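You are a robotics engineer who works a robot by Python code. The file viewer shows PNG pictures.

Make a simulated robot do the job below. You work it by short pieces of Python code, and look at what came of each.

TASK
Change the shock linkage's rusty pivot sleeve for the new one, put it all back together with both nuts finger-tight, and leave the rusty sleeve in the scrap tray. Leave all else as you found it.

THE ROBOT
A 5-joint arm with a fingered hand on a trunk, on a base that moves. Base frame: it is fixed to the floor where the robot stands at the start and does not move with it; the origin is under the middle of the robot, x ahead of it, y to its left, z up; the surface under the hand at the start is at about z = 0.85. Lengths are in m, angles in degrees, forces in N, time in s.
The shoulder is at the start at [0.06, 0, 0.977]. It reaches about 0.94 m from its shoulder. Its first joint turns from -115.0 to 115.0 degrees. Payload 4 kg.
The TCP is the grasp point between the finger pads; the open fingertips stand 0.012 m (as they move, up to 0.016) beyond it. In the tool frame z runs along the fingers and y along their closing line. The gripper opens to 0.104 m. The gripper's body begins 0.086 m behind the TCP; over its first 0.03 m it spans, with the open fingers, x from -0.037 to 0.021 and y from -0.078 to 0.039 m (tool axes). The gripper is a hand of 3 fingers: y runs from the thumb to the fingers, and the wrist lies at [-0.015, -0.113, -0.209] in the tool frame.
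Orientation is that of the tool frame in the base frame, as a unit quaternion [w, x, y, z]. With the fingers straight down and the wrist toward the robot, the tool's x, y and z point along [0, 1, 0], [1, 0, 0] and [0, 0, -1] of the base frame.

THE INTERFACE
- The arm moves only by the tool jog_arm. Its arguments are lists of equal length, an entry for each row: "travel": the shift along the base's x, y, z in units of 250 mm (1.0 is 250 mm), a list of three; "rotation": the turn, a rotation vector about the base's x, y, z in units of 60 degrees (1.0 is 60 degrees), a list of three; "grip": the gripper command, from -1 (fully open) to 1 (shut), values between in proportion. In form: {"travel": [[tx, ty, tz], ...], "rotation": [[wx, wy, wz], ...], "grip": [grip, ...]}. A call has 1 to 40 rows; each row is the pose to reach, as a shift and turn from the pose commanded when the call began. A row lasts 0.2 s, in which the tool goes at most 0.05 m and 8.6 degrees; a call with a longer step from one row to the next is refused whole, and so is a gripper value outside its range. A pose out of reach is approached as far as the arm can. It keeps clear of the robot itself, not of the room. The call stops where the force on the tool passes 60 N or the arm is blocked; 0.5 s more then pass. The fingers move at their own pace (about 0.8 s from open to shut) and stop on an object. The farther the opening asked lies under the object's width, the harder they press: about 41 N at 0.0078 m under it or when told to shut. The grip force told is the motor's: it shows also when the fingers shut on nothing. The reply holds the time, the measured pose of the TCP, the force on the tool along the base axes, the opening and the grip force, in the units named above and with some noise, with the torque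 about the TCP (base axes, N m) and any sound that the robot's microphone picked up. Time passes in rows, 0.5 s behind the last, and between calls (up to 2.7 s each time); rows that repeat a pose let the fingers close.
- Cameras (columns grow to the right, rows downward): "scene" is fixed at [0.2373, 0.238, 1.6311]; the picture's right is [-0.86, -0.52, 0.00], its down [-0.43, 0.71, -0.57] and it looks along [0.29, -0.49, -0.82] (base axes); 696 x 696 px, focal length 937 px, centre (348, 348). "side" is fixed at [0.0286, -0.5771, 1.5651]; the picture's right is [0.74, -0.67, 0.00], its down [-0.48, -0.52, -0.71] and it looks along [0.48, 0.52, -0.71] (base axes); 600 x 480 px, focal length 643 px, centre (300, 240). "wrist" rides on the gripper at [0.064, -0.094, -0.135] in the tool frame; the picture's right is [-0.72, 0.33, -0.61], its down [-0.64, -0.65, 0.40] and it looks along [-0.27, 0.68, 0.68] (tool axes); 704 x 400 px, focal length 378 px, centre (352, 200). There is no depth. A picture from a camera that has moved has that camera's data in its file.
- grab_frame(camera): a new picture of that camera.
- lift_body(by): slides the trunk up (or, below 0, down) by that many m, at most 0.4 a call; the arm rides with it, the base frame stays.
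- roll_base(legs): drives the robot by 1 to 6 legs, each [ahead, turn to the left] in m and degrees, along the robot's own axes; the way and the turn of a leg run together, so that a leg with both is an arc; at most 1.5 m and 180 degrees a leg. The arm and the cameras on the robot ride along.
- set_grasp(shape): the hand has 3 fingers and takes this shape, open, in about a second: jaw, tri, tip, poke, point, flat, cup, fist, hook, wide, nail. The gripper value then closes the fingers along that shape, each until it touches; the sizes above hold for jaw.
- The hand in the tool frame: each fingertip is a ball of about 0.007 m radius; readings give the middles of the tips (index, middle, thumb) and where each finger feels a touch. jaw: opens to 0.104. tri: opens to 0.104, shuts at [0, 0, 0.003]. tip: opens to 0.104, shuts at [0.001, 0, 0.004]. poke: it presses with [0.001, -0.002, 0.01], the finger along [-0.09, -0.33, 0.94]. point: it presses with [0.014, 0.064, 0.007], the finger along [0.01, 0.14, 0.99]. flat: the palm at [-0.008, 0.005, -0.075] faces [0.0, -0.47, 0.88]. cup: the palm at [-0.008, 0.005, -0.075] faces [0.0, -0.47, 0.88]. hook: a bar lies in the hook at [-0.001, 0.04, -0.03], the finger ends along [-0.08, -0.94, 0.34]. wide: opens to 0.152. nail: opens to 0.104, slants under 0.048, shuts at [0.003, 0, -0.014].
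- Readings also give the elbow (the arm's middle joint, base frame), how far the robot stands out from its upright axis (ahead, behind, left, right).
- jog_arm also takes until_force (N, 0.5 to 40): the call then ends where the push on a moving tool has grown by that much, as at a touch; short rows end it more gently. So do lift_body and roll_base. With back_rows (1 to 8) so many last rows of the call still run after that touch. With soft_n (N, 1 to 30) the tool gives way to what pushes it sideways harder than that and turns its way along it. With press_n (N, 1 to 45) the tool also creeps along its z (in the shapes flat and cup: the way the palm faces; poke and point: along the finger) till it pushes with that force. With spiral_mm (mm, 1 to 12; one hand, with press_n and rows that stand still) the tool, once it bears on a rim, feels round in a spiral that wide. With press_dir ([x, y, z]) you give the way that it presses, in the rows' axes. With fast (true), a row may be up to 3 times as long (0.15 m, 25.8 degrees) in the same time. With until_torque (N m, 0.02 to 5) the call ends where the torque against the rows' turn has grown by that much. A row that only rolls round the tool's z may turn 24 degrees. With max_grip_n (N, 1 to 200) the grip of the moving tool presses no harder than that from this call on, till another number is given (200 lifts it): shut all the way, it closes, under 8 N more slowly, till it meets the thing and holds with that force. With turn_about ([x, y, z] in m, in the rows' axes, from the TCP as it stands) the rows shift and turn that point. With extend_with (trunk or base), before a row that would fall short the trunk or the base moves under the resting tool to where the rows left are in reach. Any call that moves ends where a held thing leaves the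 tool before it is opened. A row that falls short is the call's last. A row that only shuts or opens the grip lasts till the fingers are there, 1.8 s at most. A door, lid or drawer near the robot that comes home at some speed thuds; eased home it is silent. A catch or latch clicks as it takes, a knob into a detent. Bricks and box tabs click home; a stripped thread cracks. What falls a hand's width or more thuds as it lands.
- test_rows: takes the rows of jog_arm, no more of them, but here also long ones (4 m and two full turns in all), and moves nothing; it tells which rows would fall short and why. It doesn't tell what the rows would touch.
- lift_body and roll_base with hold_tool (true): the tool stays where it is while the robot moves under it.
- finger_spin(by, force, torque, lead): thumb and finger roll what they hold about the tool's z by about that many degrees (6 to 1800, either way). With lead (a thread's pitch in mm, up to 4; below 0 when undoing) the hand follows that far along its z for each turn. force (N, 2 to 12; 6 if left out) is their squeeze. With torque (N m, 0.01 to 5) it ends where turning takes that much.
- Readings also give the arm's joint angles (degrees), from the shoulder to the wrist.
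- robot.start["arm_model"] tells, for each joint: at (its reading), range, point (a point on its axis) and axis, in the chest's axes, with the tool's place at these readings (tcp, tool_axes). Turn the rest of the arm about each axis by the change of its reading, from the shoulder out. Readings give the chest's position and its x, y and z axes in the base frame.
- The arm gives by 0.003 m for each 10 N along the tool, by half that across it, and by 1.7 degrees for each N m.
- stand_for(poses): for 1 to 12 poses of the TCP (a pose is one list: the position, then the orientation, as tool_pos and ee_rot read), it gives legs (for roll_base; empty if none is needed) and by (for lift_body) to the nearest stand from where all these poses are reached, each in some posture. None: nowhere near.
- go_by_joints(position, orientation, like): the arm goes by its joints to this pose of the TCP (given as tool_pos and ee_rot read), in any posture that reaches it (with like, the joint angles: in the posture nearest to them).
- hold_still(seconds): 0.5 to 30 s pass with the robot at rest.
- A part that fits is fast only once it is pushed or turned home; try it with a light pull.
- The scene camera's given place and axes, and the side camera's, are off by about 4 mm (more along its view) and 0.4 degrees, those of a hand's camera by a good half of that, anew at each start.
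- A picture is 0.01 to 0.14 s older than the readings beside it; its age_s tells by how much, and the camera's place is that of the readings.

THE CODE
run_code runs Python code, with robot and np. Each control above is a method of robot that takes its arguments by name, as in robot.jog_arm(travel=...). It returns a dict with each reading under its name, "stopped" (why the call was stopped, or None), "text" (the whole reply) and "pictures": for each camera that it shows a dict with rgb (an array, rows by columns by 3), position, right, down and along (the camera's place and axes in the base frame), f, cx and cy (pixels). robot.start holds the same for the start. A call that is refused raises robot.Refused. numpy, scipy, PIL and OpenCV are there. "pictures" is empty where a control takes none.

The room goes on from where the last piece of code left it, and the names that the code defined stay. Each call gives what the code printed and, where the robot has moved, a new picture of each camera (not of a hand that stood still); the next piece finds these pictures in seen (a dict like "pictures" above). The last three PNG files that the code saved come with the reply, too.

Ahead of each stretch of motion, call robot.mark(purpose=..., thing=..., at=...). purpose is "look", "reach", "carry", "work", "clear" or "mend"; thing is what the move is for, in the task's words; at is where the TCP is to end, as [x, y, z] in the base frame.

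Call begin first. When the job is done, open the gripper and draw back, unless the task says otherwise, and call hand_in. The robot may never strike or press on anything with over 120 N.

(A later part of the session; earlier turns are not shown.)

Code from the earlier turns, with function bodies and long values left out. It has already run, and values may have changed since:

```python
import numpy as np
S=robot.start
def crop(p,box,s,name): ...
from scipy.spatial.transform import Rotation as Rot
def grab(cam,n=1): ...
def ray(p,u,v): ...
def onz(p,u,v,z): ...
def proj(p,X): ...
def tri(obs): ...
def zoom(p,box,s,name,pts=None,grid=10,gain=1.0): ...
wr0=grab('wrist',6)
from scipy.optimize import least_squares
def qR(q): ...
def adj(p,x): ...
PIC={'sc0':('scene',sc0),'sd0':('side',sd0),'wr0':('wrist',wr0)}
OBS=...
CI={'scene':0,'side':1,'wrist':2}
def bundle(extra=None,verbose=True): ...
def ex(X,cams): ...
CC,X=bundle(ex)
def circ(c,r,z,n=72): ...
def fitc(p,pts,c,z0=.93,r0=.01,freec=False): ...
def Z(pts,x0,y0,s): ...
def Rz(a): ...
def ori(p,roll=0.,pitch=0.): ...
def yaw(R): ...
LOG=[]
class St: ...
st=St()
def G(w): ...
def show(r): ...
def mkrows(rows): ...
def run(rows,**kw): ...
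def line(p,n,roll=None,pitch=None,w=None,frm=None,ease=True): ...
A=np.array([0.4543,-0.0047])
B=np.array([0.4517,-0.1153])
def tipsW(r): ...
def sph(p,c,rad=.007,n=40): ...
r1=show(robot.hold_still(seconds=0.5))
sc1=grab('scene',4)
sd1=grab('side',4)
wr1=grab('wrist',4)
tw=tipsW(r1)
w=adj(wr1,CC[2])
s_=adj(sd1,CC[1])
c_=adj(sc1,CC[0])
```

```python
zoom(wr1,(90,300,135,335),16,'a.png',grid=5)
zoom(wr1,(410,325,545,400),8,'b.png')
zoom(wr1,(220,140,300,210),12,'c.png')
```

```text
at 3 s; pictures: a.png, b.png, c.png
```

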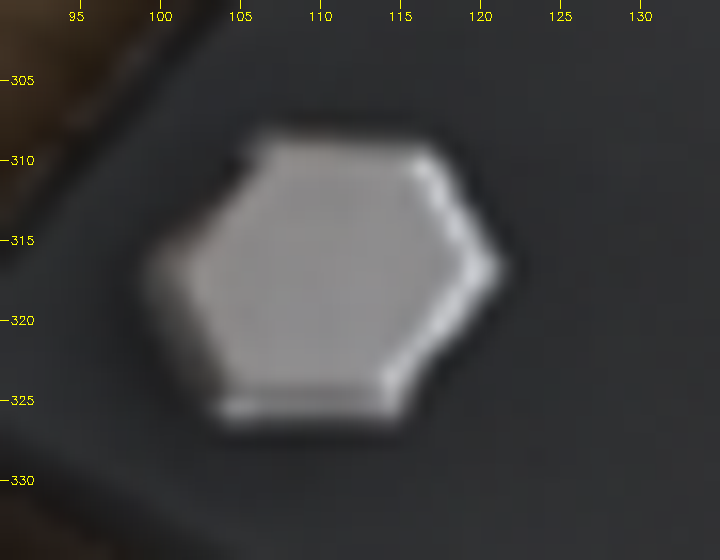

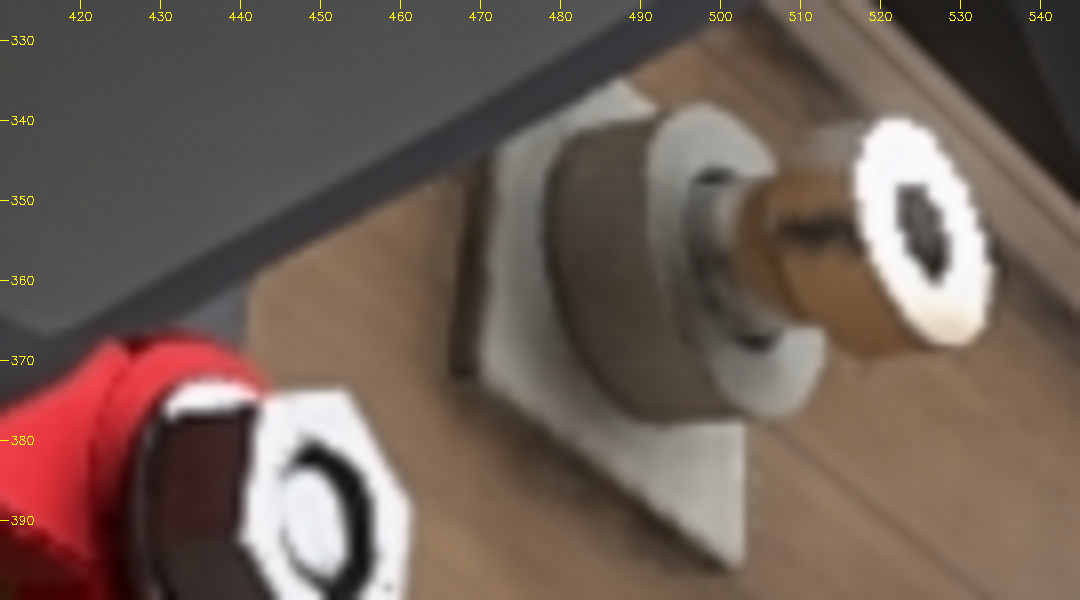

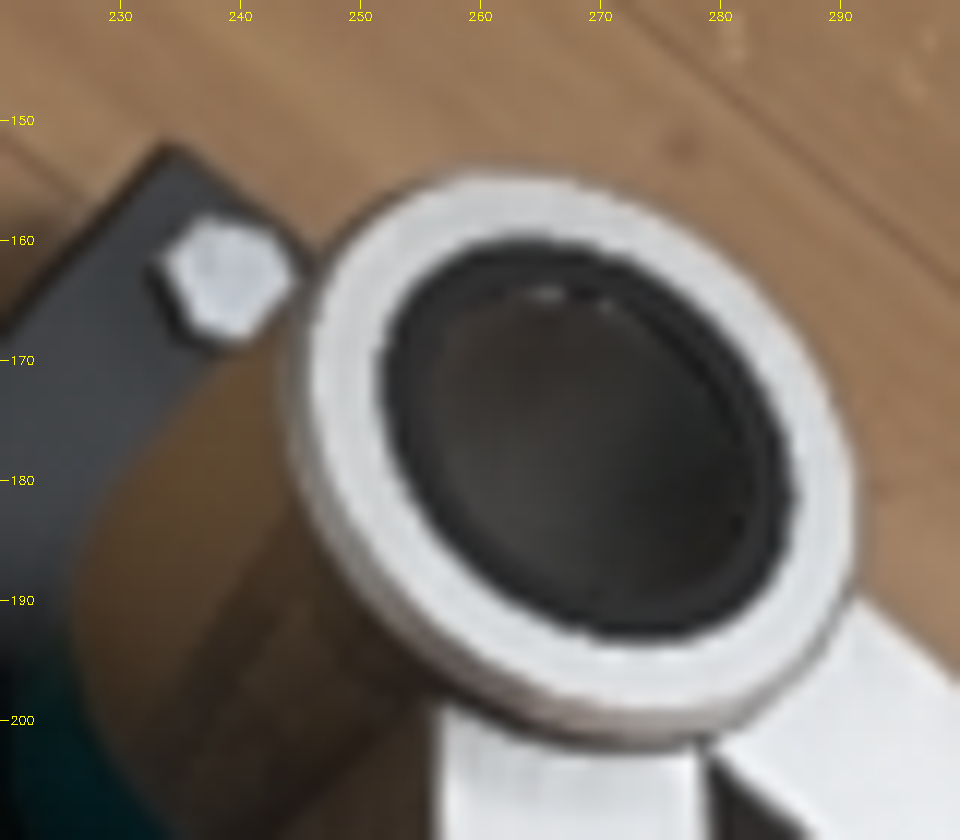

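```python
PIC['wr1']=('wrist',wr1)
OBS['bBL'].append(('wr1',111.0,316.8)); OBS['bFL'].append(('wr1',238.9,163.2)); OBS['r1'].append(('wr1',268.9,176.5))
OBS['nA']+=[('wr1',305.8,285.3),('sc0',267.8,507.3)]; OBS['new'].append(('wr1',525.3,354.0))
OBS['st2'].append(('wr1',470.2,372)); OBS['st3'].append(('wr1',502.6,395.8))
OBS['nB']=[('sd0',304,242.3),('wr1',450.8,390.3)]
OBS['r2']=[('sd0',305,213.8),('wr1',362.5,258.5)]
ex0=ex
CC,X=bundle(ex0)
TIPO=[(tw[0],[('sc0',244.2,479.2),('wr1',351,239),('sd0',266.3,185.5)]),(tw[2],[('sc0',297,515),('wr1',307.5,329.5),('sd0',238.3,200.3)])]
for t,o in TIPO:
    q,res=tri([(adj(PIC[k][1],CC[CI[PIC[k][0]]]),u,v) for k,u,v in o]);print('tip',t,q,q-t,res)
def ex(X,cams):
    r=ex0(X,cams)+[(X['nA'][2]-X['nB'][2])/.0004,(X['r1'][2]-X['r2'][2])/.0004]
    for t,o in TIPO:
        for k,u,v in o:
            dist=np.linalg.norm(t-cams[k]['position'])
            r+=list((proj(cams[k],t)-[u,v])*dist/cams[k]['f']/.0015)
    return r
CC,X=bundle(ex)
```

```text
cost 57.45628056154024
[[-0.4 -1.6 10.5  3.  -5.5 -2.9]
 [ 1.6 -2.4  0.6  5.   2.  -2.7]
 [ 4.4 -1.4 11.1 10.5 -0.6  3.1]]
bBL [0.4279 0.0551 0.8645] [2.  1.7 3.2] [(-0.0, -0.3), (0.3, -0.2), (-0.3, -1.5), (0.0, 1.3)]
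bFL [0.5594 0.0526 0.8645] [2.6 1.8 3.2] [(-0.0, 0.1), (-0.6, -0.7), (0.5, 0.8)]
bFR [ 0.555  -0.179   0.8645] [2.6 2.2 3.2] [(-0.1, -0.2), (-0.2, -0.1)]
r1 [0.5306 0.0342 0.9081] [2.5 1.8 3.1] [(-0.0, 0.1), (-0.4, 0.1), (-0.3, -1.1), (0.5, 0.9)]
nA [ 0.4638 -0.0064  0.9397] [2.1 1.7 2.8] [(0.1, -0.2), (-0.8, -1.0), (0.7, 0.8), (0.2, 0.0)]
new [ 0.5624 -0.2585  0.8955] [2.5 2.4 3. ] [(-0.1, 0.2), (0.1, 0.1), (-1.1, -0.8), (1.2, 0.7)]
st1 [ 0.5886 -0.2352  0.8536] [2.7 2.4 3.2] [(0.4, -0.2), (-0.3, -0.4)]
st2 [ 0.5381 -0.233   0.8536] [2.4 2.3 3.1] [(0.1, 0.3), (0.5, 0.1), (-0.9, -0.3), (0.6, 0.3)]
st3 [ 0.5379 -0.2833  0.8533] [2.5 2.5 3.1] [(-0.5, 0.0), (-0.2, -0.2), (0.5, 0.4)]
nB [ 0.4624 -0.1158  0.9383] [2.1 1.9 2.7] [(0.1, -0.1), (-0.0, 0.1)]
r2 [ 0.5249 -0.0497  0.9076] [2.4 1.9 3. ] [(-0.3, 0.4), (0.1, -0.2)]
tip [ 0.4799 -0.0062  0.9623] [ 0.486  -0.0089  0.9616] [ 0.0061 -0.0028 -0.0007] [array([0.1, 0.1]), array([-0.8,  1. ]), array([ 0.3, -0.4])]
tip [ 0.4291 -0.0036  0.9638] [ 0.4353 -0.0059  0.96  ] [ 0.0063 -0.0023 -0.0038] [array([-0.6, -0.8]), array([-1.3,  1.4]), array([-0.1, -0.1])]
cost 65.68229112621562
[[ 1.3  0.1 10.7  0.8 -3.9 -5.2]
 [-0.9 -3.   3.9  4.7 -1.6 -2.5]
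 [ 2.4  0.6  6.6 10.8 -2.   2.6]]
bBL [0.4223 0.0569 0.8669] [0.8 0.7 1.5] [(-0.0, -0.2), (0.3, -0.2), (-0.3, -1.7), (0.0, 1.5)]
bFL [0.553  0.0546 0.867 ] [1.2 0.8 1.5] [(0.0, 0.0), (-0.6, -0.8), (0.6, 0.8)]
bFR [ 0.5488 -0.1756  0.8669] [1.2 1.1 1.5] [(-0.0, -0.3), (-0.3, -0.2)]
r1 [0.5247 0.0361 0.9099] [1.  0.7 1.4] [(-0.0, 0.1), (-0.2, 0.2), (-0.5, -1.2), (0.6, 1.0)]
nA [ 0.4587 -0.0046  0.9408] [0.8 0.7 1.2] [(0.5, 0.3), (-1.0, -1.2), (0.7, 0.9), (0.2, 0.0)]
new [ 0.5565 -0.2547  0.8975] [1.2 1.4 1.5] [(-0.1, 0.2), (0.1, 0.1), (-1.2, -0.9), (1.3, 0.8)]
st1 [ 0.5822 -0.2315  0.8559] [1.4 1.4 1.6] [(0.4, -0.2), (-0.4, -0.4)]
st2 [ 0.5321 -0.2294  0.8559] [1.2 1.3 1.6] [(0.0, 0.3), (0.6, 0.1), (-1.0, -0.4), (0.7, 0.4)]
st3 [ 0.532  -0.2792  0.8556] [1.2 1.4 1.6] [(-0.6, 0.1), (-0.2, -0.2), (0.6, 0.5)]
nB [ 0.4569 -0.1127  0.9405] [0.9 0.9 1.2] [(-0.2, -0.4), (0.2, 0.0)]
r2 [ 0.5188 -0.047   0.9098] [1.  0.8 1.3] [(-0.4, 0.3), (0.2, -0.2)]
at 3 s; pictures: none, as the robot has not moved
```

```python
def bundle(extra=None,verbose=True,k1=False):
    names=list(OBS); wk=[k for k in PIC if PIC[k][0]=='wrist']; nw=len(wk)
    X0=[tri([(PIC[k][1],u,v) for k,u,v in OBS[n]])[0] for n in names]
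    sig=np.array([[.003,.003,.005,.005,.005,.005],[.003,.003,.005,.005,.005,.005],[.0017,.0017,.003,.003,.003,.003]])
    sw=np.array([.0005]*3+[.002]*3)
    def un(x):
        c=x[:18].reshape(3,6); e=x[18:18+6*nw].reshape(nw,6); X=dict(zip(names,x[18+6*nw:].reshape(-1,3)))
        cams={k:adj(p,c[CI[t]]+(e[wk.index(k)] if k in wk else 0)) for k,(t,p) in PIC.items()}
        return c,e,X,cams
    def f(x):
        c,e,X,cams=un(x)
        r=list((c/sig).ravel())+list((e/sw).ravel())
        for n in names:
            for k,u,v in OBS[n]:
                r+=list((proj(cams[k],X[n])-[u,v])/0.4)
        if extra: r+=extra(X,cams)
        return np.array(r)
    s=least_squares(f,np.r_[np.zeros(18+6*nw),np.ravel(X0)],x_scale=0.001)
    c,e,X,cams=un(s.x)
    cov=np.linalg.inv(s.jac.T@s.jac); sd=np.sqrt(np.diag(cov))[18+6*nw:].reshape(-1,3)
    if verbose:
        print('cost',s.cost); print(np.round(c*1000,1));print(np.round(e*1000,1))
        for n,e in zip(names,sd):
            print(n,np.round(X[n],4),np.round(e*1000,1),[tuple(np.round(proj(cams[k],X[n])-[u,v],1)) for k,u,v in OBS[n]])
    return c,X,cams
CC,X,cams=bundle(ex)
for t,o in TIPO:
    q,res=tri([(cams[k],u,v) for k,u,v in o]);print('tip',t,q,q-t,res)
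for p,r in [(wr0,S),(wr1,r1)]:
    R=qR(r['ee_rot']);print(R.T@(p['position']-r['tool_pos']),R.T@p['along'],R.T@p['right'])
```

```text
cost 14.596853796491246
[[-0.6 -0.4  1.5  0.7  1.  -2.6]
 [-0.1 -2.5 -1.3  4.4 -3.3  0.2]
 [ 1.3 -1.5  3.   2.7  0.5  2.1]]
[[-0.3 -0.6  0.3  1.8 -0.6  2. ]
 [ 0.4  0.4 -0.2 -0.6  0.9 -1. ]]
bBL [0.4208 0.0583 0.8664] [0.8 0.8 1.4] [(-0.0, -0.1), (0.0, -0.1), (0.2, -0.2), (-0.3, 0.2)]
bFL [0.5528 0.0553 0.8664] [1.1 0.8 1.4] [(0.0, 0.0), (-0.2, 0.1), (0.2, -0.0)]
bFR [ 0.5474 -0.177   0.8664] [1.2 1.1 1.4] [(-0.2, -0.0), (-0.0, 0.2)]
r1 [0.5243 0.0369 0.9099] [1.  0.7 1.3] [(-0.1, 0.2), (-0.2, -0.0), (0.1, -0.2), (0.1, 0.2)]
nA [ 0.4575 -0.0038  0.9413] [0.8 0.7 1.2] [(0.1, -0.1), (-0.2, 0.0), (0.1, 0.0), (0.0, -0.0)]
new [ 0.5543 -0.2565  0.8988] [1.2 1.4 1.5] [(-0.0, 0.1), (0.1, -0.1), (-0.2, -0.1), (0.3, 0.1)]
st1 [ 0.5802 -0.2324  0.857 ] [1.4 1.4 1.6] [(0.1, 0.1), (0.1, -0.1)]
st2 [ 0.5296 -0.2308  0.8571] [1.2 1.3 1.5] [(0.2, 0.1), (0.3, -0.1), (-0.0, 0.4), (-0.2, -0.4)]
st3 [ 0.529  -0.2815  0.857 ] [1.3 1.5 1.6] [(-0.0, -0.3), (-0.2, -0.1), (-0.1, 0.1)]
nB [ 0.455  -0.1143  0.9412] [0.9 0.9 1.2] [(0.0, -0.1), (-0.0, 0.0)]
r2 [ 0.5177 -0.0478  0.9099] [1.  0.8 1.3] [(-0.2, 0.5), (0.1, -0.2)]
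tip [ 0.4799 -0.0062  0.9623] [ 0.4796 -0.0065  0.9635] [-0.0003 -0.0004  0.0012] [array([ 0.3, -0.1]), array([-1.2,  0.9]), array([ 0.3, -0.5])]
tip [ 0.4291 -0.0036  0.9638] [ 0.4288 -0.0035  0.9618] [-0.0002  0.0002 -0.002 ] [array([-0.4, -1. ]), array([-1.3,  0.8]), array([-0.2,  0. ])]
[ 0.063  -0.0953 -0.1357] [-0.2719  0.6829  0.6781] [-0.7179  0.3253 -0.6155]
[ 0.0639 -0.0948 -0.1343] [-0.2665  0.6842  0.6788] [-0.7203  0.3265 -0.6121]
at 3 s; pictures: none, as the robot has not moved
```

```python
A=X['nA'][:2].copy(); B=X['nB'][:2].copy()
OFF=np.array([0.0004,-0.0006,0.0007])   # measured minus commanded
def tcp_for(c,z,roll=0):
    p=np.r_[c[:2],z]; R=ori(p,roll); return p-R@np.array([0.0005,0,0])-OFF
pA=tcp_for(A,0.9415)
robot.mark(purpose='reach',thing='left nut',at=(pA+OFF).tolist())
rows=line(pA,4,w=0.034)
rows+=[(pA,0,0,0.0)]*2
r=run(rows,max_grip_n=6)
```

```text
t 6.3 stop None pos [0.4567, -0.0061, 0.9405] yaw -3.08 z [ 0.     0.003 -1.   ] F [-0.3, -0.4, 0.3] T [0.01, 0.03, -0.01] open 0.0147 gf 5.9
  tips [[-0.0003, 0.0156, 0.0036], [-0.009, -0.0025, -0.0532], [0.0002, -0.0134, 0.0029]] j [2.8, -11.7, 0.0, 135.5, 0.0, 19.2, 0.2] chest [-0.0002, 0.0001, 0.9755]
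  | mean force: [-0.75, -0.78, 0.06]
  | touch: [[0.0004, 0.0107, 0.0043], -, [-0.0001, -0.0088, 0.0036]]
  | joints allow a turn about the tool's z of: [0.0, 0.0]
at 6 s; pictures: scene, wrist, side
```

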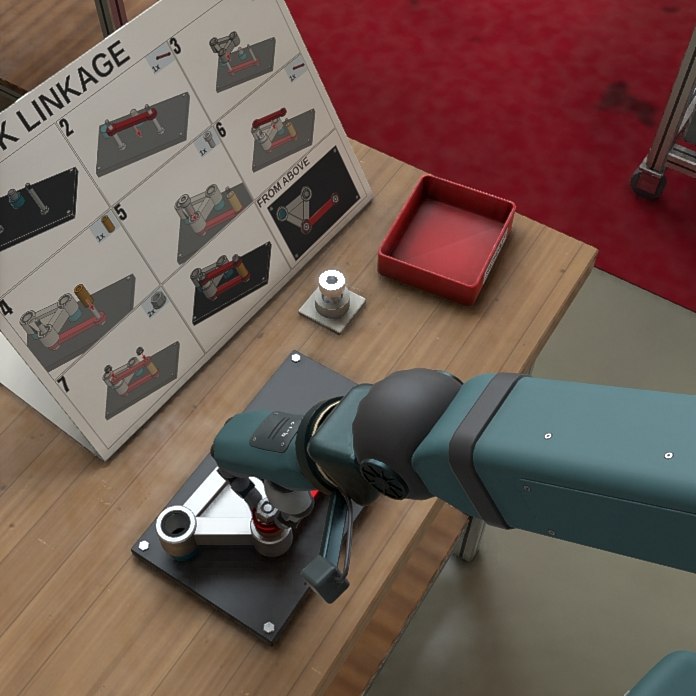

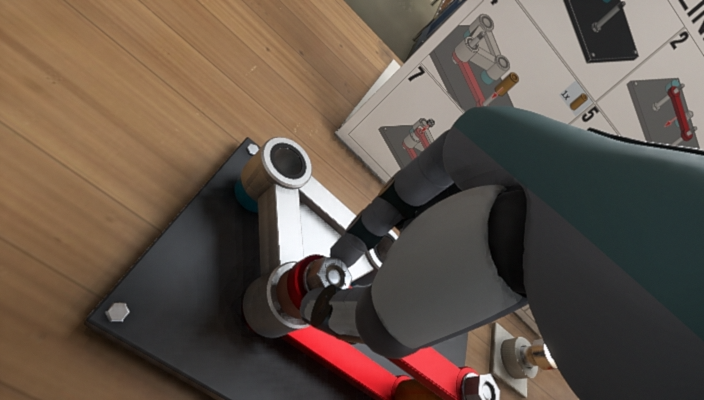

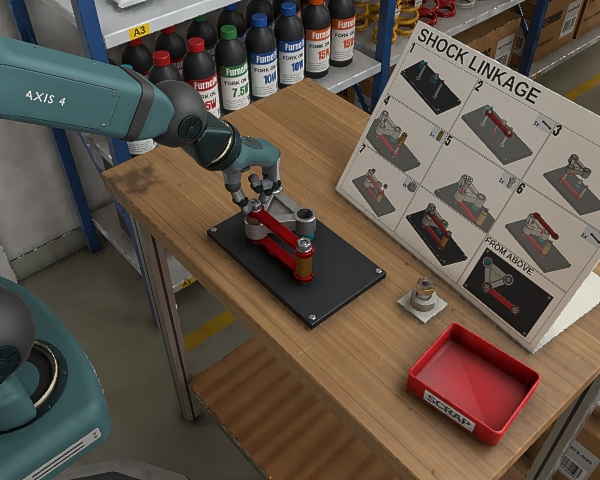

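```python
r2=r
wr2=grab('wrist',3); sc2=grab('scene',3); sd2=grab('side',3)
R=qR(r['ee_rot']);print(R.T@(wr2['position']-r['tool_pos']),R.T@wr2['along'],R.T@wr2['right'])
tw2=tipsW(r)
w=adj(wr2,CC[2]); s_=adj(sd2,CC[1]); c_=adj(sc2,CC[0])
zoom(w,(270,220,390,340),8,'a.png',pts=np.r_[sph(w,tw2[0]),sph(w,tw2[2]),proj(w,circ(A,.0054,.9413,24))],gain=1.4)
zoom(s_,(220,170,290,230),14,'b.png',pts=np.r_[sph(s_,tw2[0]),sph(s_,tw2[2])],gain=1.4)
zoom(c_,(230,470,310,550),12,'c.png',pts=np.r_[sph(c_,tw2[0]),sph(c_,tw2[2]),proj(c_,circ(A,.0054,.9413,24))],gain=1.4)
```

```text
[ 0.0658 -0.0948 -0.1354] [-0.2683  0.6835  0.6789] [-0.7185  0.3274 -0.6136]
at 6 s; pictures: a.png, b.png, c.png
```

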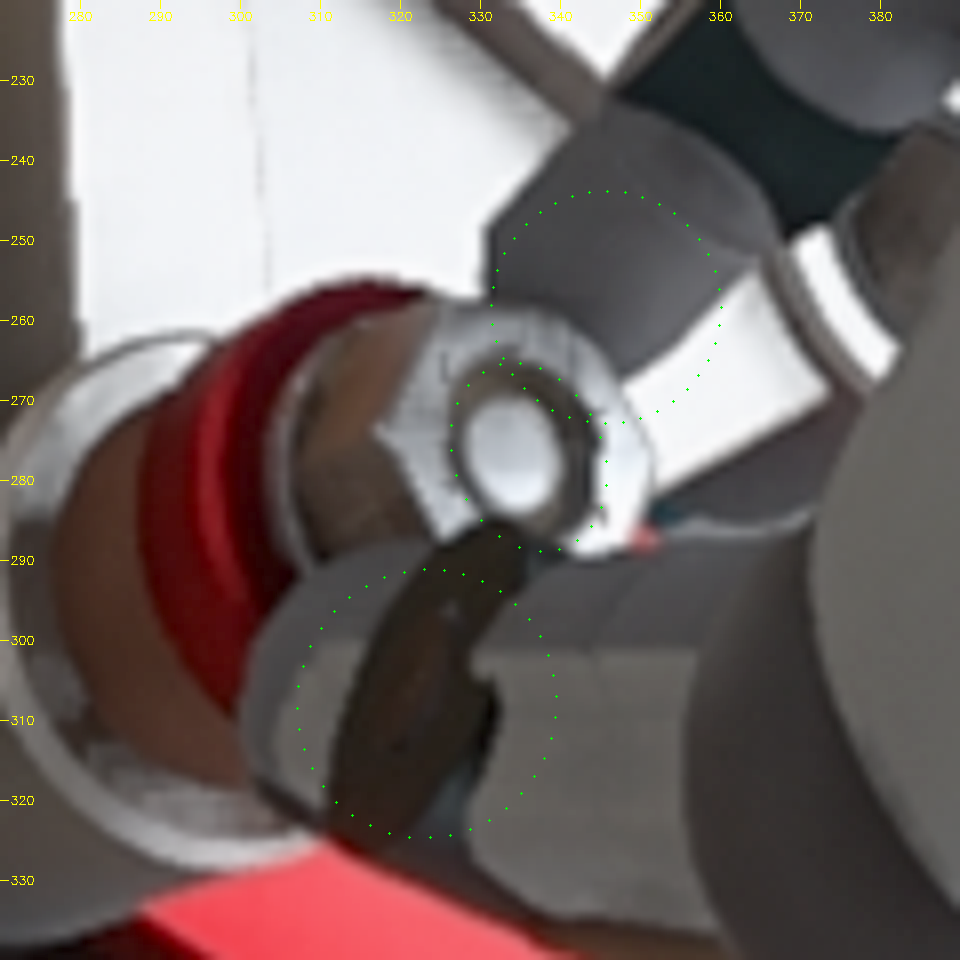

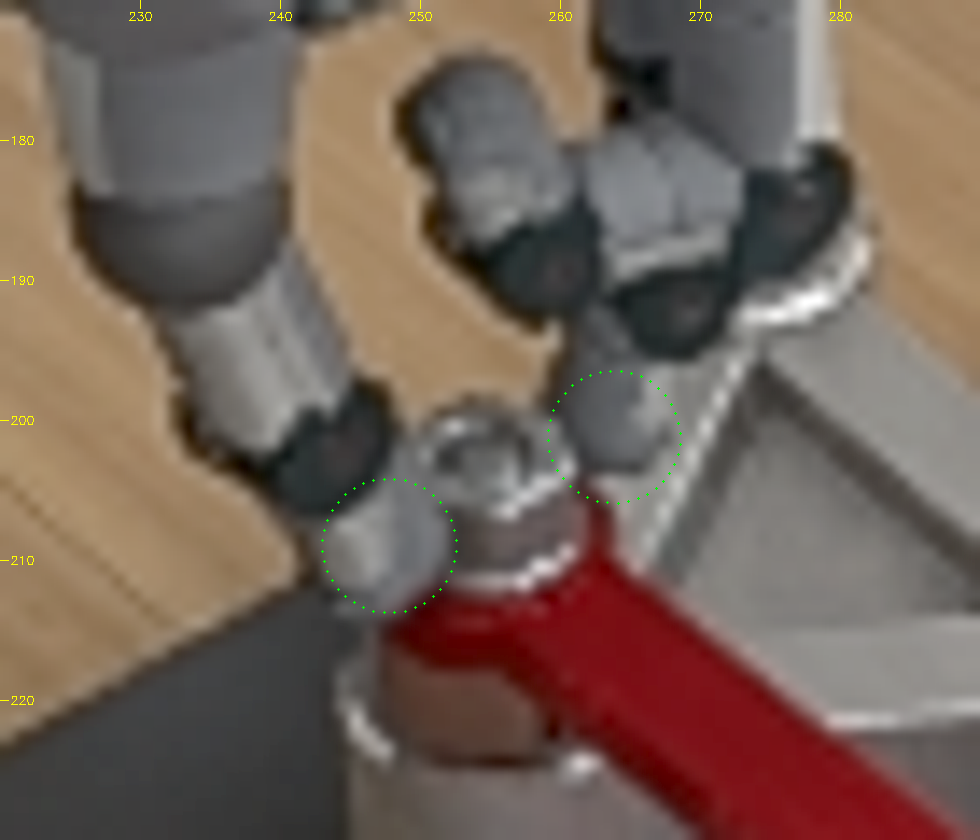

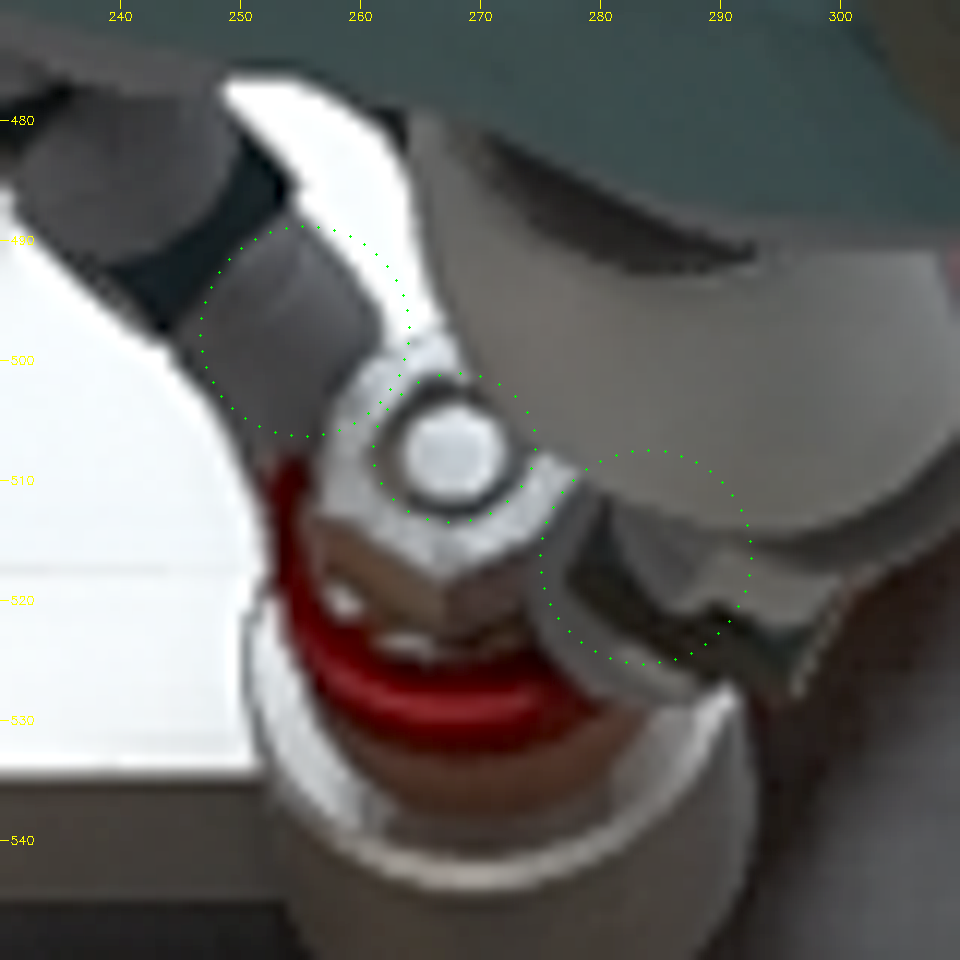

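```python
robot.mark(purpose='work',thing='left nut',at=[float(A[0]),float(A[1]),0.9445])
r=show(robot.finger_spin(by=-720,lead=-1.5,force=8))
wr3=grab('wrist',3); sc3=grab('scene',3); sd3=grab('side',3)
R=qR(r['ee_rot']);print(R.T@(wr3['position']-r['tool_pos']),R.T@wr3['along'],R.T@wr3['right'])
w=adj(wr3,CC[2]); s_=adj(sd3,CC[1]); c_=adj(sc3,CC[0])
zoom(w,(270,220,390,340),8,'a.png',pts=np.r_[proj(w,circ(A,.0054,.9443,24))],gain=1.4)
zoom(s_,(220,170,290,230),14,'b.png',pts=proj(s_,circ(A,.0054,.9443,24)),gain=1.4)
zoom(c_,(230,470,310,550),12,'c.png',pts=np.r_[proj(c_,circ(A,.0054,.9443,24))],gain=1.4)
```

```text
t 8.9 stop the wrist has no room to roll pos [0.4566, -0.0061, 0.9404] yaw -3.08 z [ 0.     0.003 -1.   ] F [-1.2, -1.1, 0.1] T [-0.02, -0.01, 0.0] open 0.0153 gf 8.3
  tips [[-0.0003, 0.0147, 0.004], [-0.0077, -0.0019, -0.0597], [0.0002, -0.0134, 0.0029]] j [2.8, -11.7, 0.0, 135.5, 0.0, 19.2, 0.2] chest [-0.0002, 0.0001, 0.9755]
  | mean force: [-0.99, -0.93, 0.01]
  | touch: [[0.001, 0.0108, 0.0042], -, [0.0002, -0.0093, 0.0032]]
  | fingers rolled: 0.0
  | strokes: 0
  | stopped: the wrist has no room to roll
[ 0.0658 -0.0948 -0.1354] [-0.2683  0.6835  0.6789] [-0.7185  0.3274 -0.6137]
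at 9 s; pictures: scene, wrist, side, a.png, b.png, c.png
```

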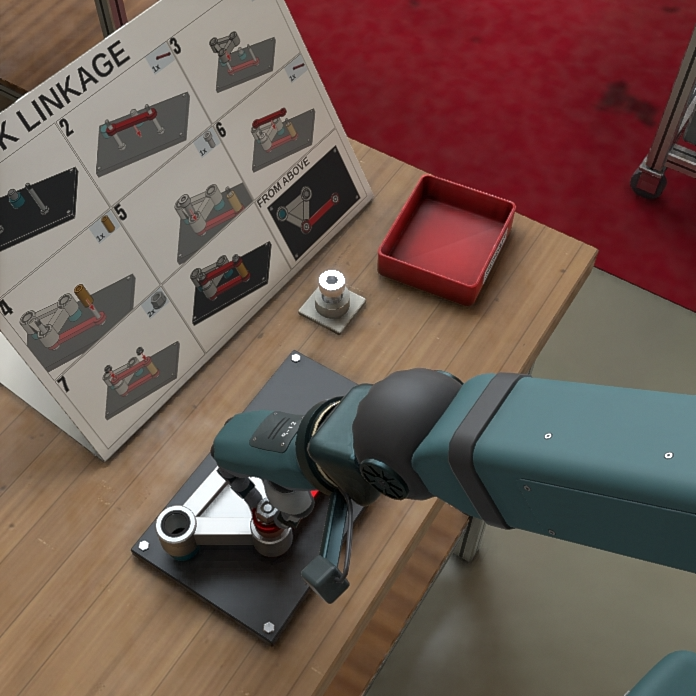

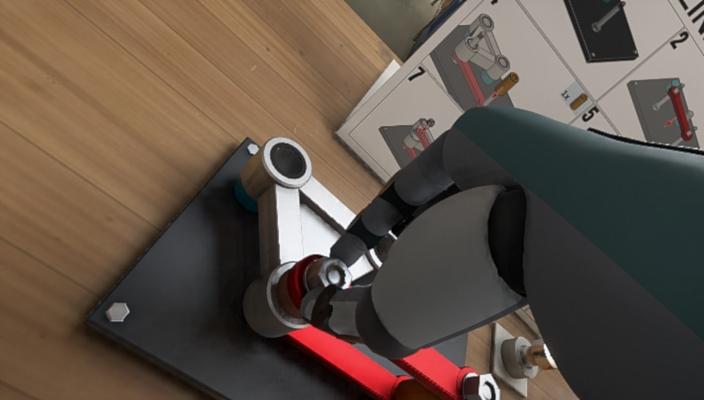

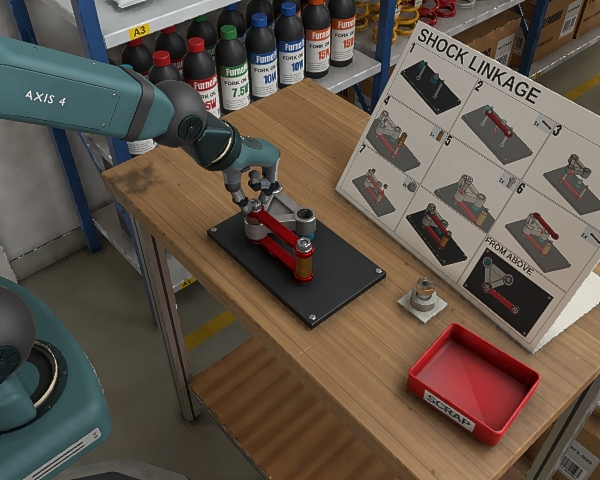

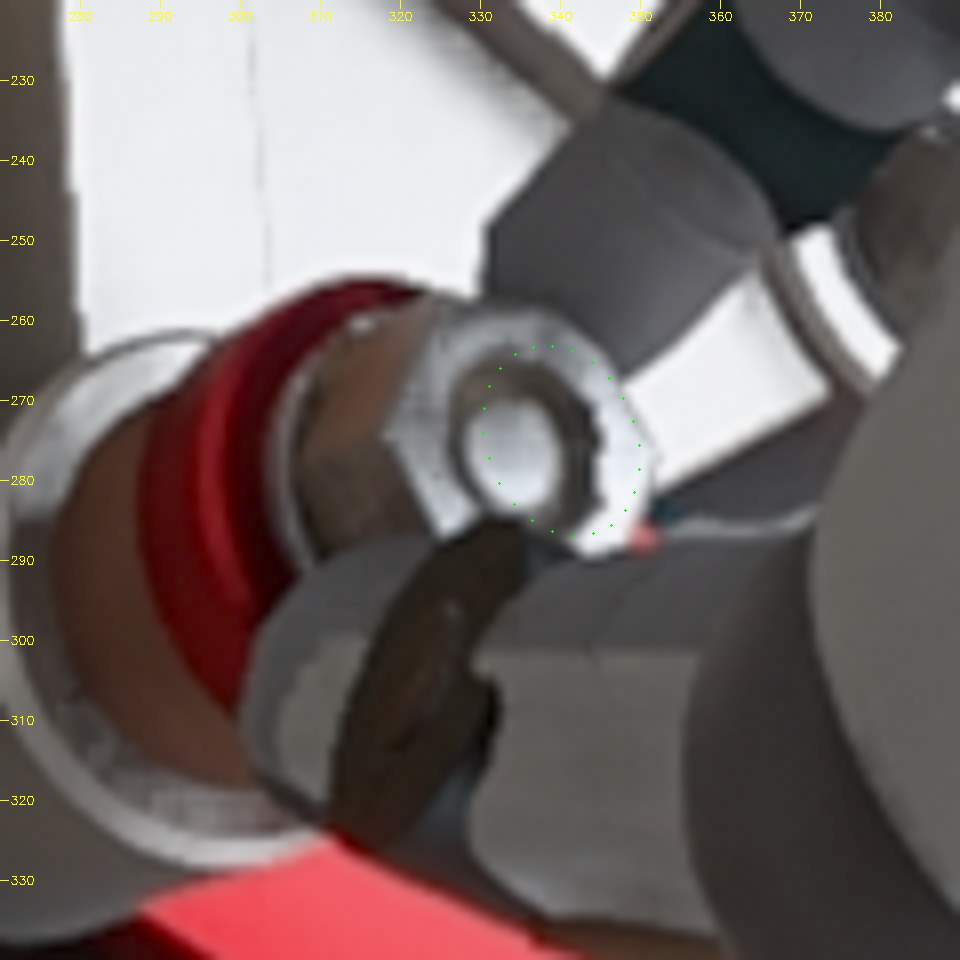

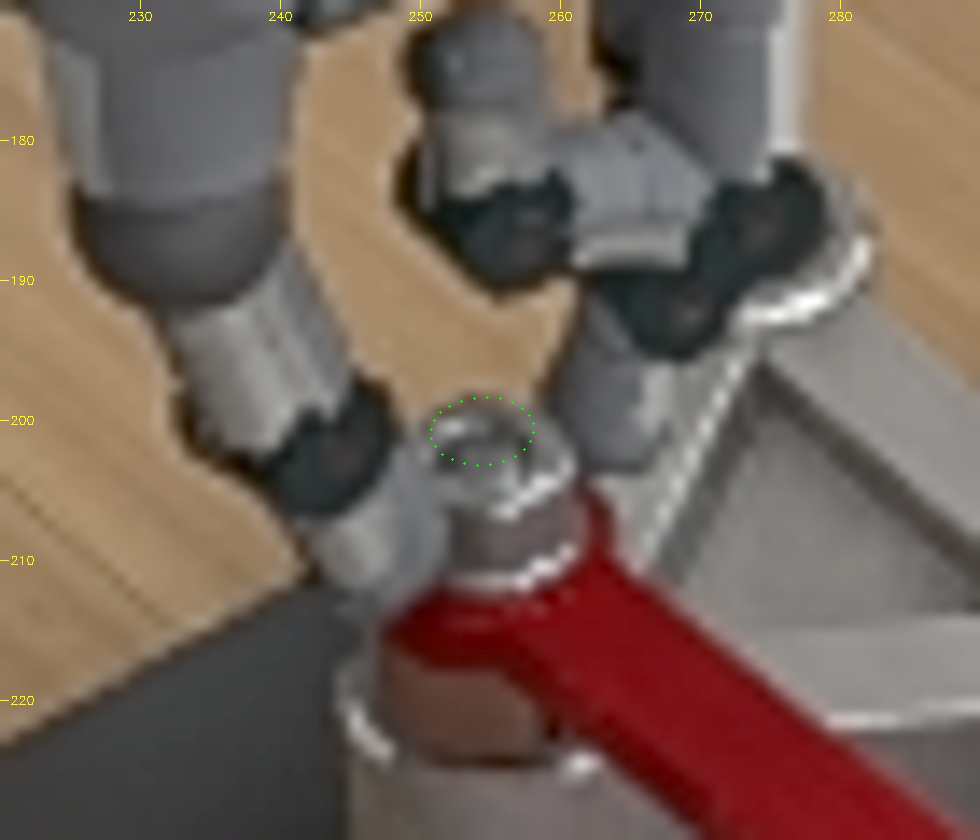

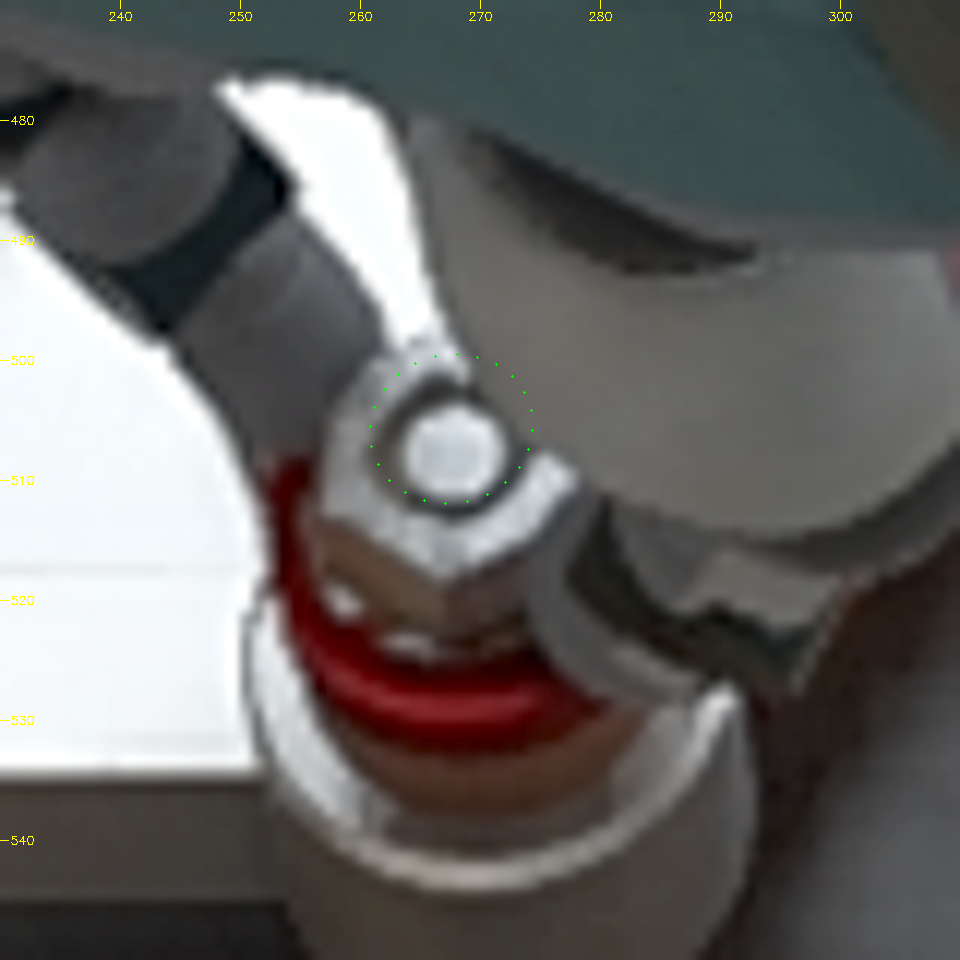

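```python
robot.mark(purpose='work',thing='left nut',at=[float(A[0]),float(A[1]),0.9415])
try:
    r=show(robot.finger_spin(by=-60,force=8))
except robot.Refused as e: print('refused',e)
```

```text
t 17.8 stop None pos [0.4569, -0.0059, 0.9405] yaw -3.08 z [ 0.     0.003 -1.   ] F [-0.6, 0.3, 0.1] T [-0.01, -0.02, 0.02] open 0.025 gf 0.0
  tips [[-0.0004, 0.0202, 0.0044], [-0.008, -0.0029, -0.0514], [-0.0001, -0.0194, 0.0027]] j [2.8, -11.7, 0.0, 135.5, 0.0, 19.2, 0.2] chest [-0.0001, 0.0002, 0.9755]
  | fingers rolled: -60.0
  | strokes: 4
at 18 s; pictures: scene, wrist, side
```

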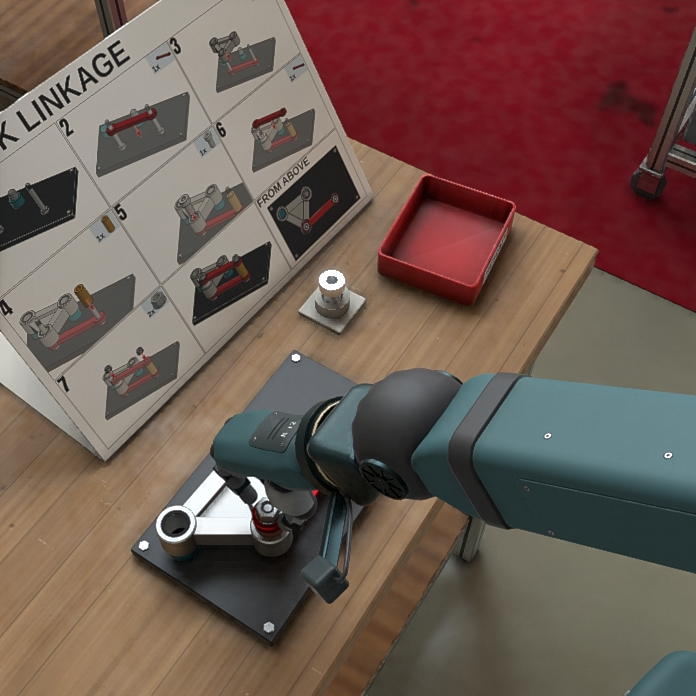

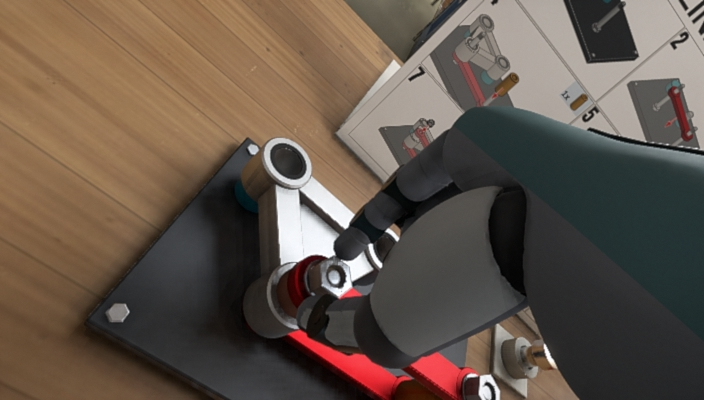

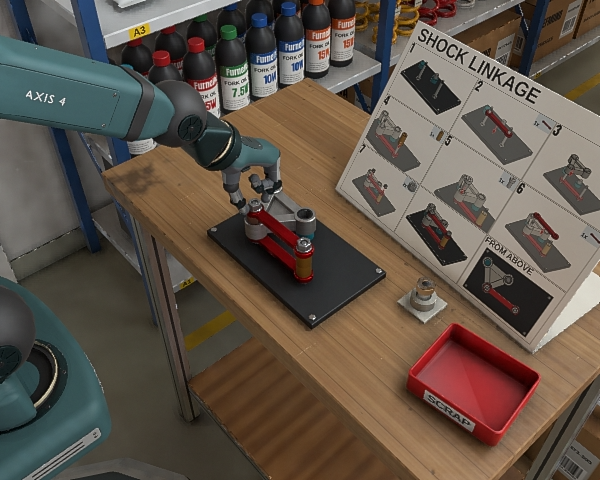

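```python
wr4=grab('wrist',4); sc4=grab('scene',4)
w=adj(wr4,CC[2]); c_=adj(sc4,CC[0])
def hexpts(c,z,a0,r=.0098):
    a=np.radians(a0+60*np.arange(6)); return np.c_[c[0]+r*np.cos(a),c[1]+r*np.sin(a),np.full(6,z)]
zoom(w,(280,230,380,330),10,'a.png',pts=np.r_[proj(w,circ(A,.0054,.9413,24)),proj(w,hexpts(A,.9413,-1.5))],gain=1.2)
zoom(c_,(240,480,300,540),16,'c.png',pts=np.r_[proj(c_,circ(A,.0054,.9413,24)),proj(c_,hexpts(A,.9413,-1.5))],gain=1.2)
```

```text
at 18 s; pictures: a.png, c.png
```

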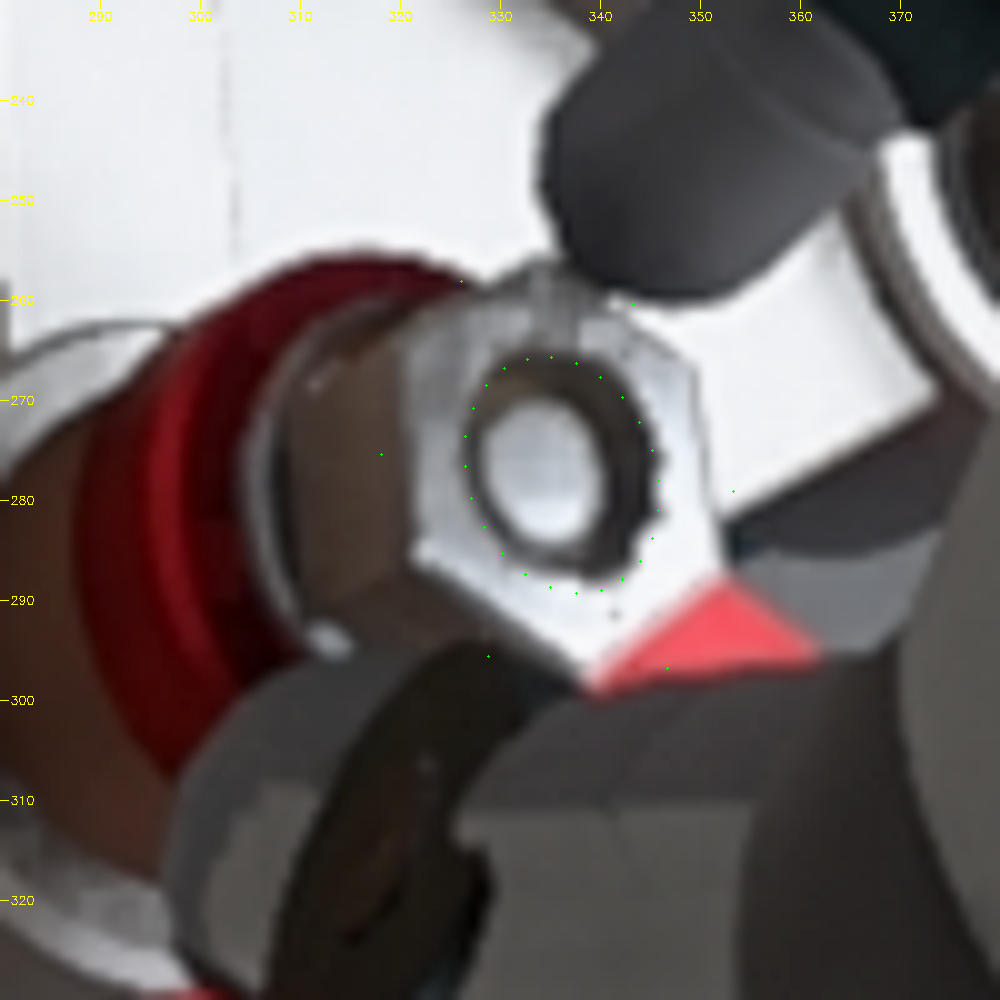

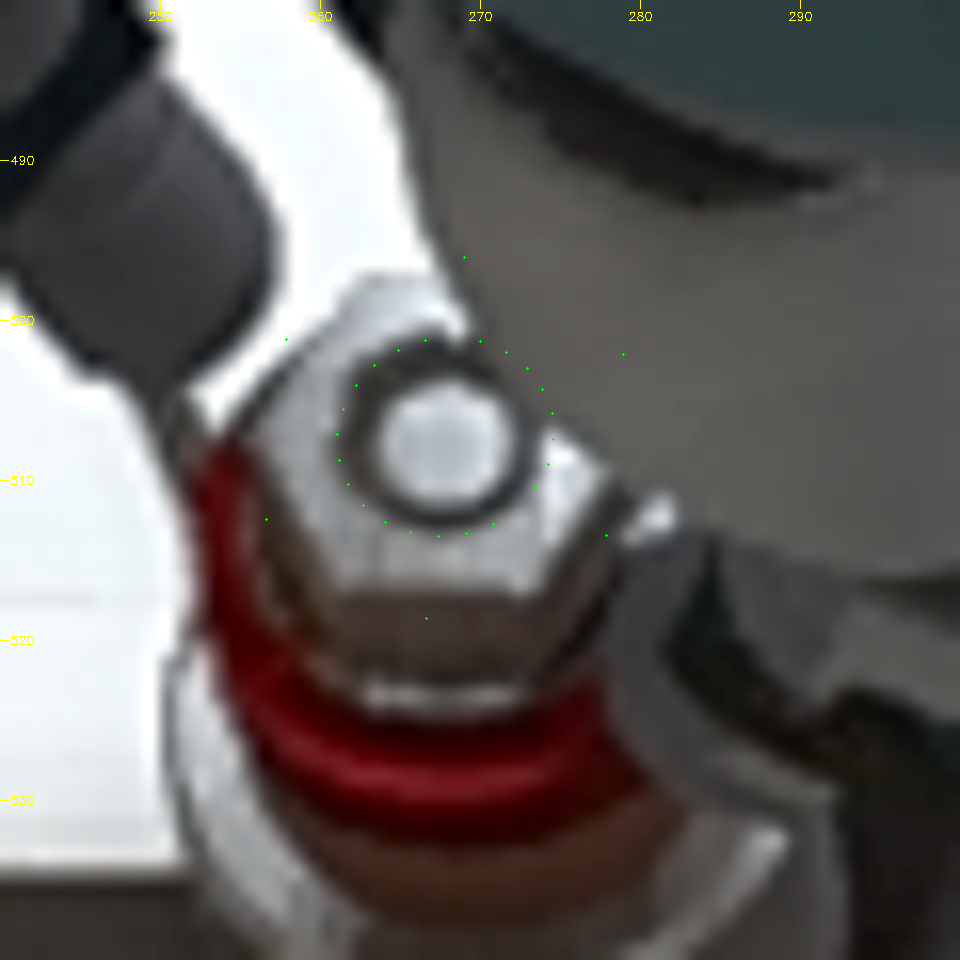

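```python
import time
robot.mark(purpose='work',thing='left nut',at=[float(A[0]),float(A[1]),0.943])
t0=time.time()
r=show(robot.finger_spin(by=-360,lead=-1.5,force=6))
if r['stopped'] and 'no room' in r['stopped']:
    r=show(robot.finger_spin(by=-360,force=6))
print(time.time()-t0)
def look_nut(c,z,a0=None,tag=''):
    global w,c_
    wq=grab('wrist',3); sq=grab('scene',3)
    w=adj(wq,CC[2]); c_=adj(sq,CC[0])
    P=circ(c,.0054,z,24)
    if a0 is not None: P=np.r_[P,hexpts(c,z,a0)]
    u,v=np.round(proj(w,np.r_[c[:2],z])/10)*10
    zoom(w,(u-60,v-45,u+40,v+55),9,'a.png',pts=proj(w,P),gain=1.2); print('wrist box',u-60,v-45,9)
    u,v=np.round(proj(c_,np.r_[c[:2],z])/10)*10
    zoom(c_,(u-30,v-25,u+30,v+35),14,'c.png',pts=proj(c_,P),gain=1.2); print('scene box',u-30,v-25,14)
look_nut(A,.9413,-1.5)
```

```text
t 20.9 stop the wrist has no room to roll pos [0.457, -0.0059, 0.9405] yaw -3.08 z [ 0.     0.003 -1.   ] F [-0.5, -0.3, -0.3] T [0.01, 0.0, 0.0] open 0.0126 gf 5.9
  tips [[0.0014, 0.0143, 0.0038], [-0.0086, -0.003, -0.0584], [-0.0005, -0.0131, 0.0027]] j [2.8, -11.7, 0.0, 135.5, 0.0, 19.2, 0.2] chest [-0.0001, 0.0001, 0.9755]
  | mean force: [-0.07, -0.33, 0.14]
  | touch: [[0.0002, 0.0092, 0.0038], -, [0.0011, -0.008, 0.0025]]
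  | fingers rolled: 0.0
  | strokes: 0
  | stopped: the wrist has no room to roll
t 43.4 stop None pos [0.4569, -0.0059, 0.9405] yaw -3.08 z [ 0.     0.003 -1.   ] F [0.5, 0.3, -0.5] T [-0.02, 0.01, -0.01] open 0.0179 gf 0.1
  tips [[0.0, 0.0187, 0.0053], [-0.0095, -0.0036, -0.0519], [-0.0008, -0.0183, 0.0027]] j [2.8, -11.7, 0.0, 135.5, 0.0, 19.2, 0.2] chest [-0.0001, 0.0002, 0.9755]
  | fingers rolled: -359.0
  | strokes: 11
33.65562701225281
wrist box 280.0 235.0 9
scene box 240.0 485.0 14
at 43 s; pictures: scene, wrist, side, a.png, c.png
```

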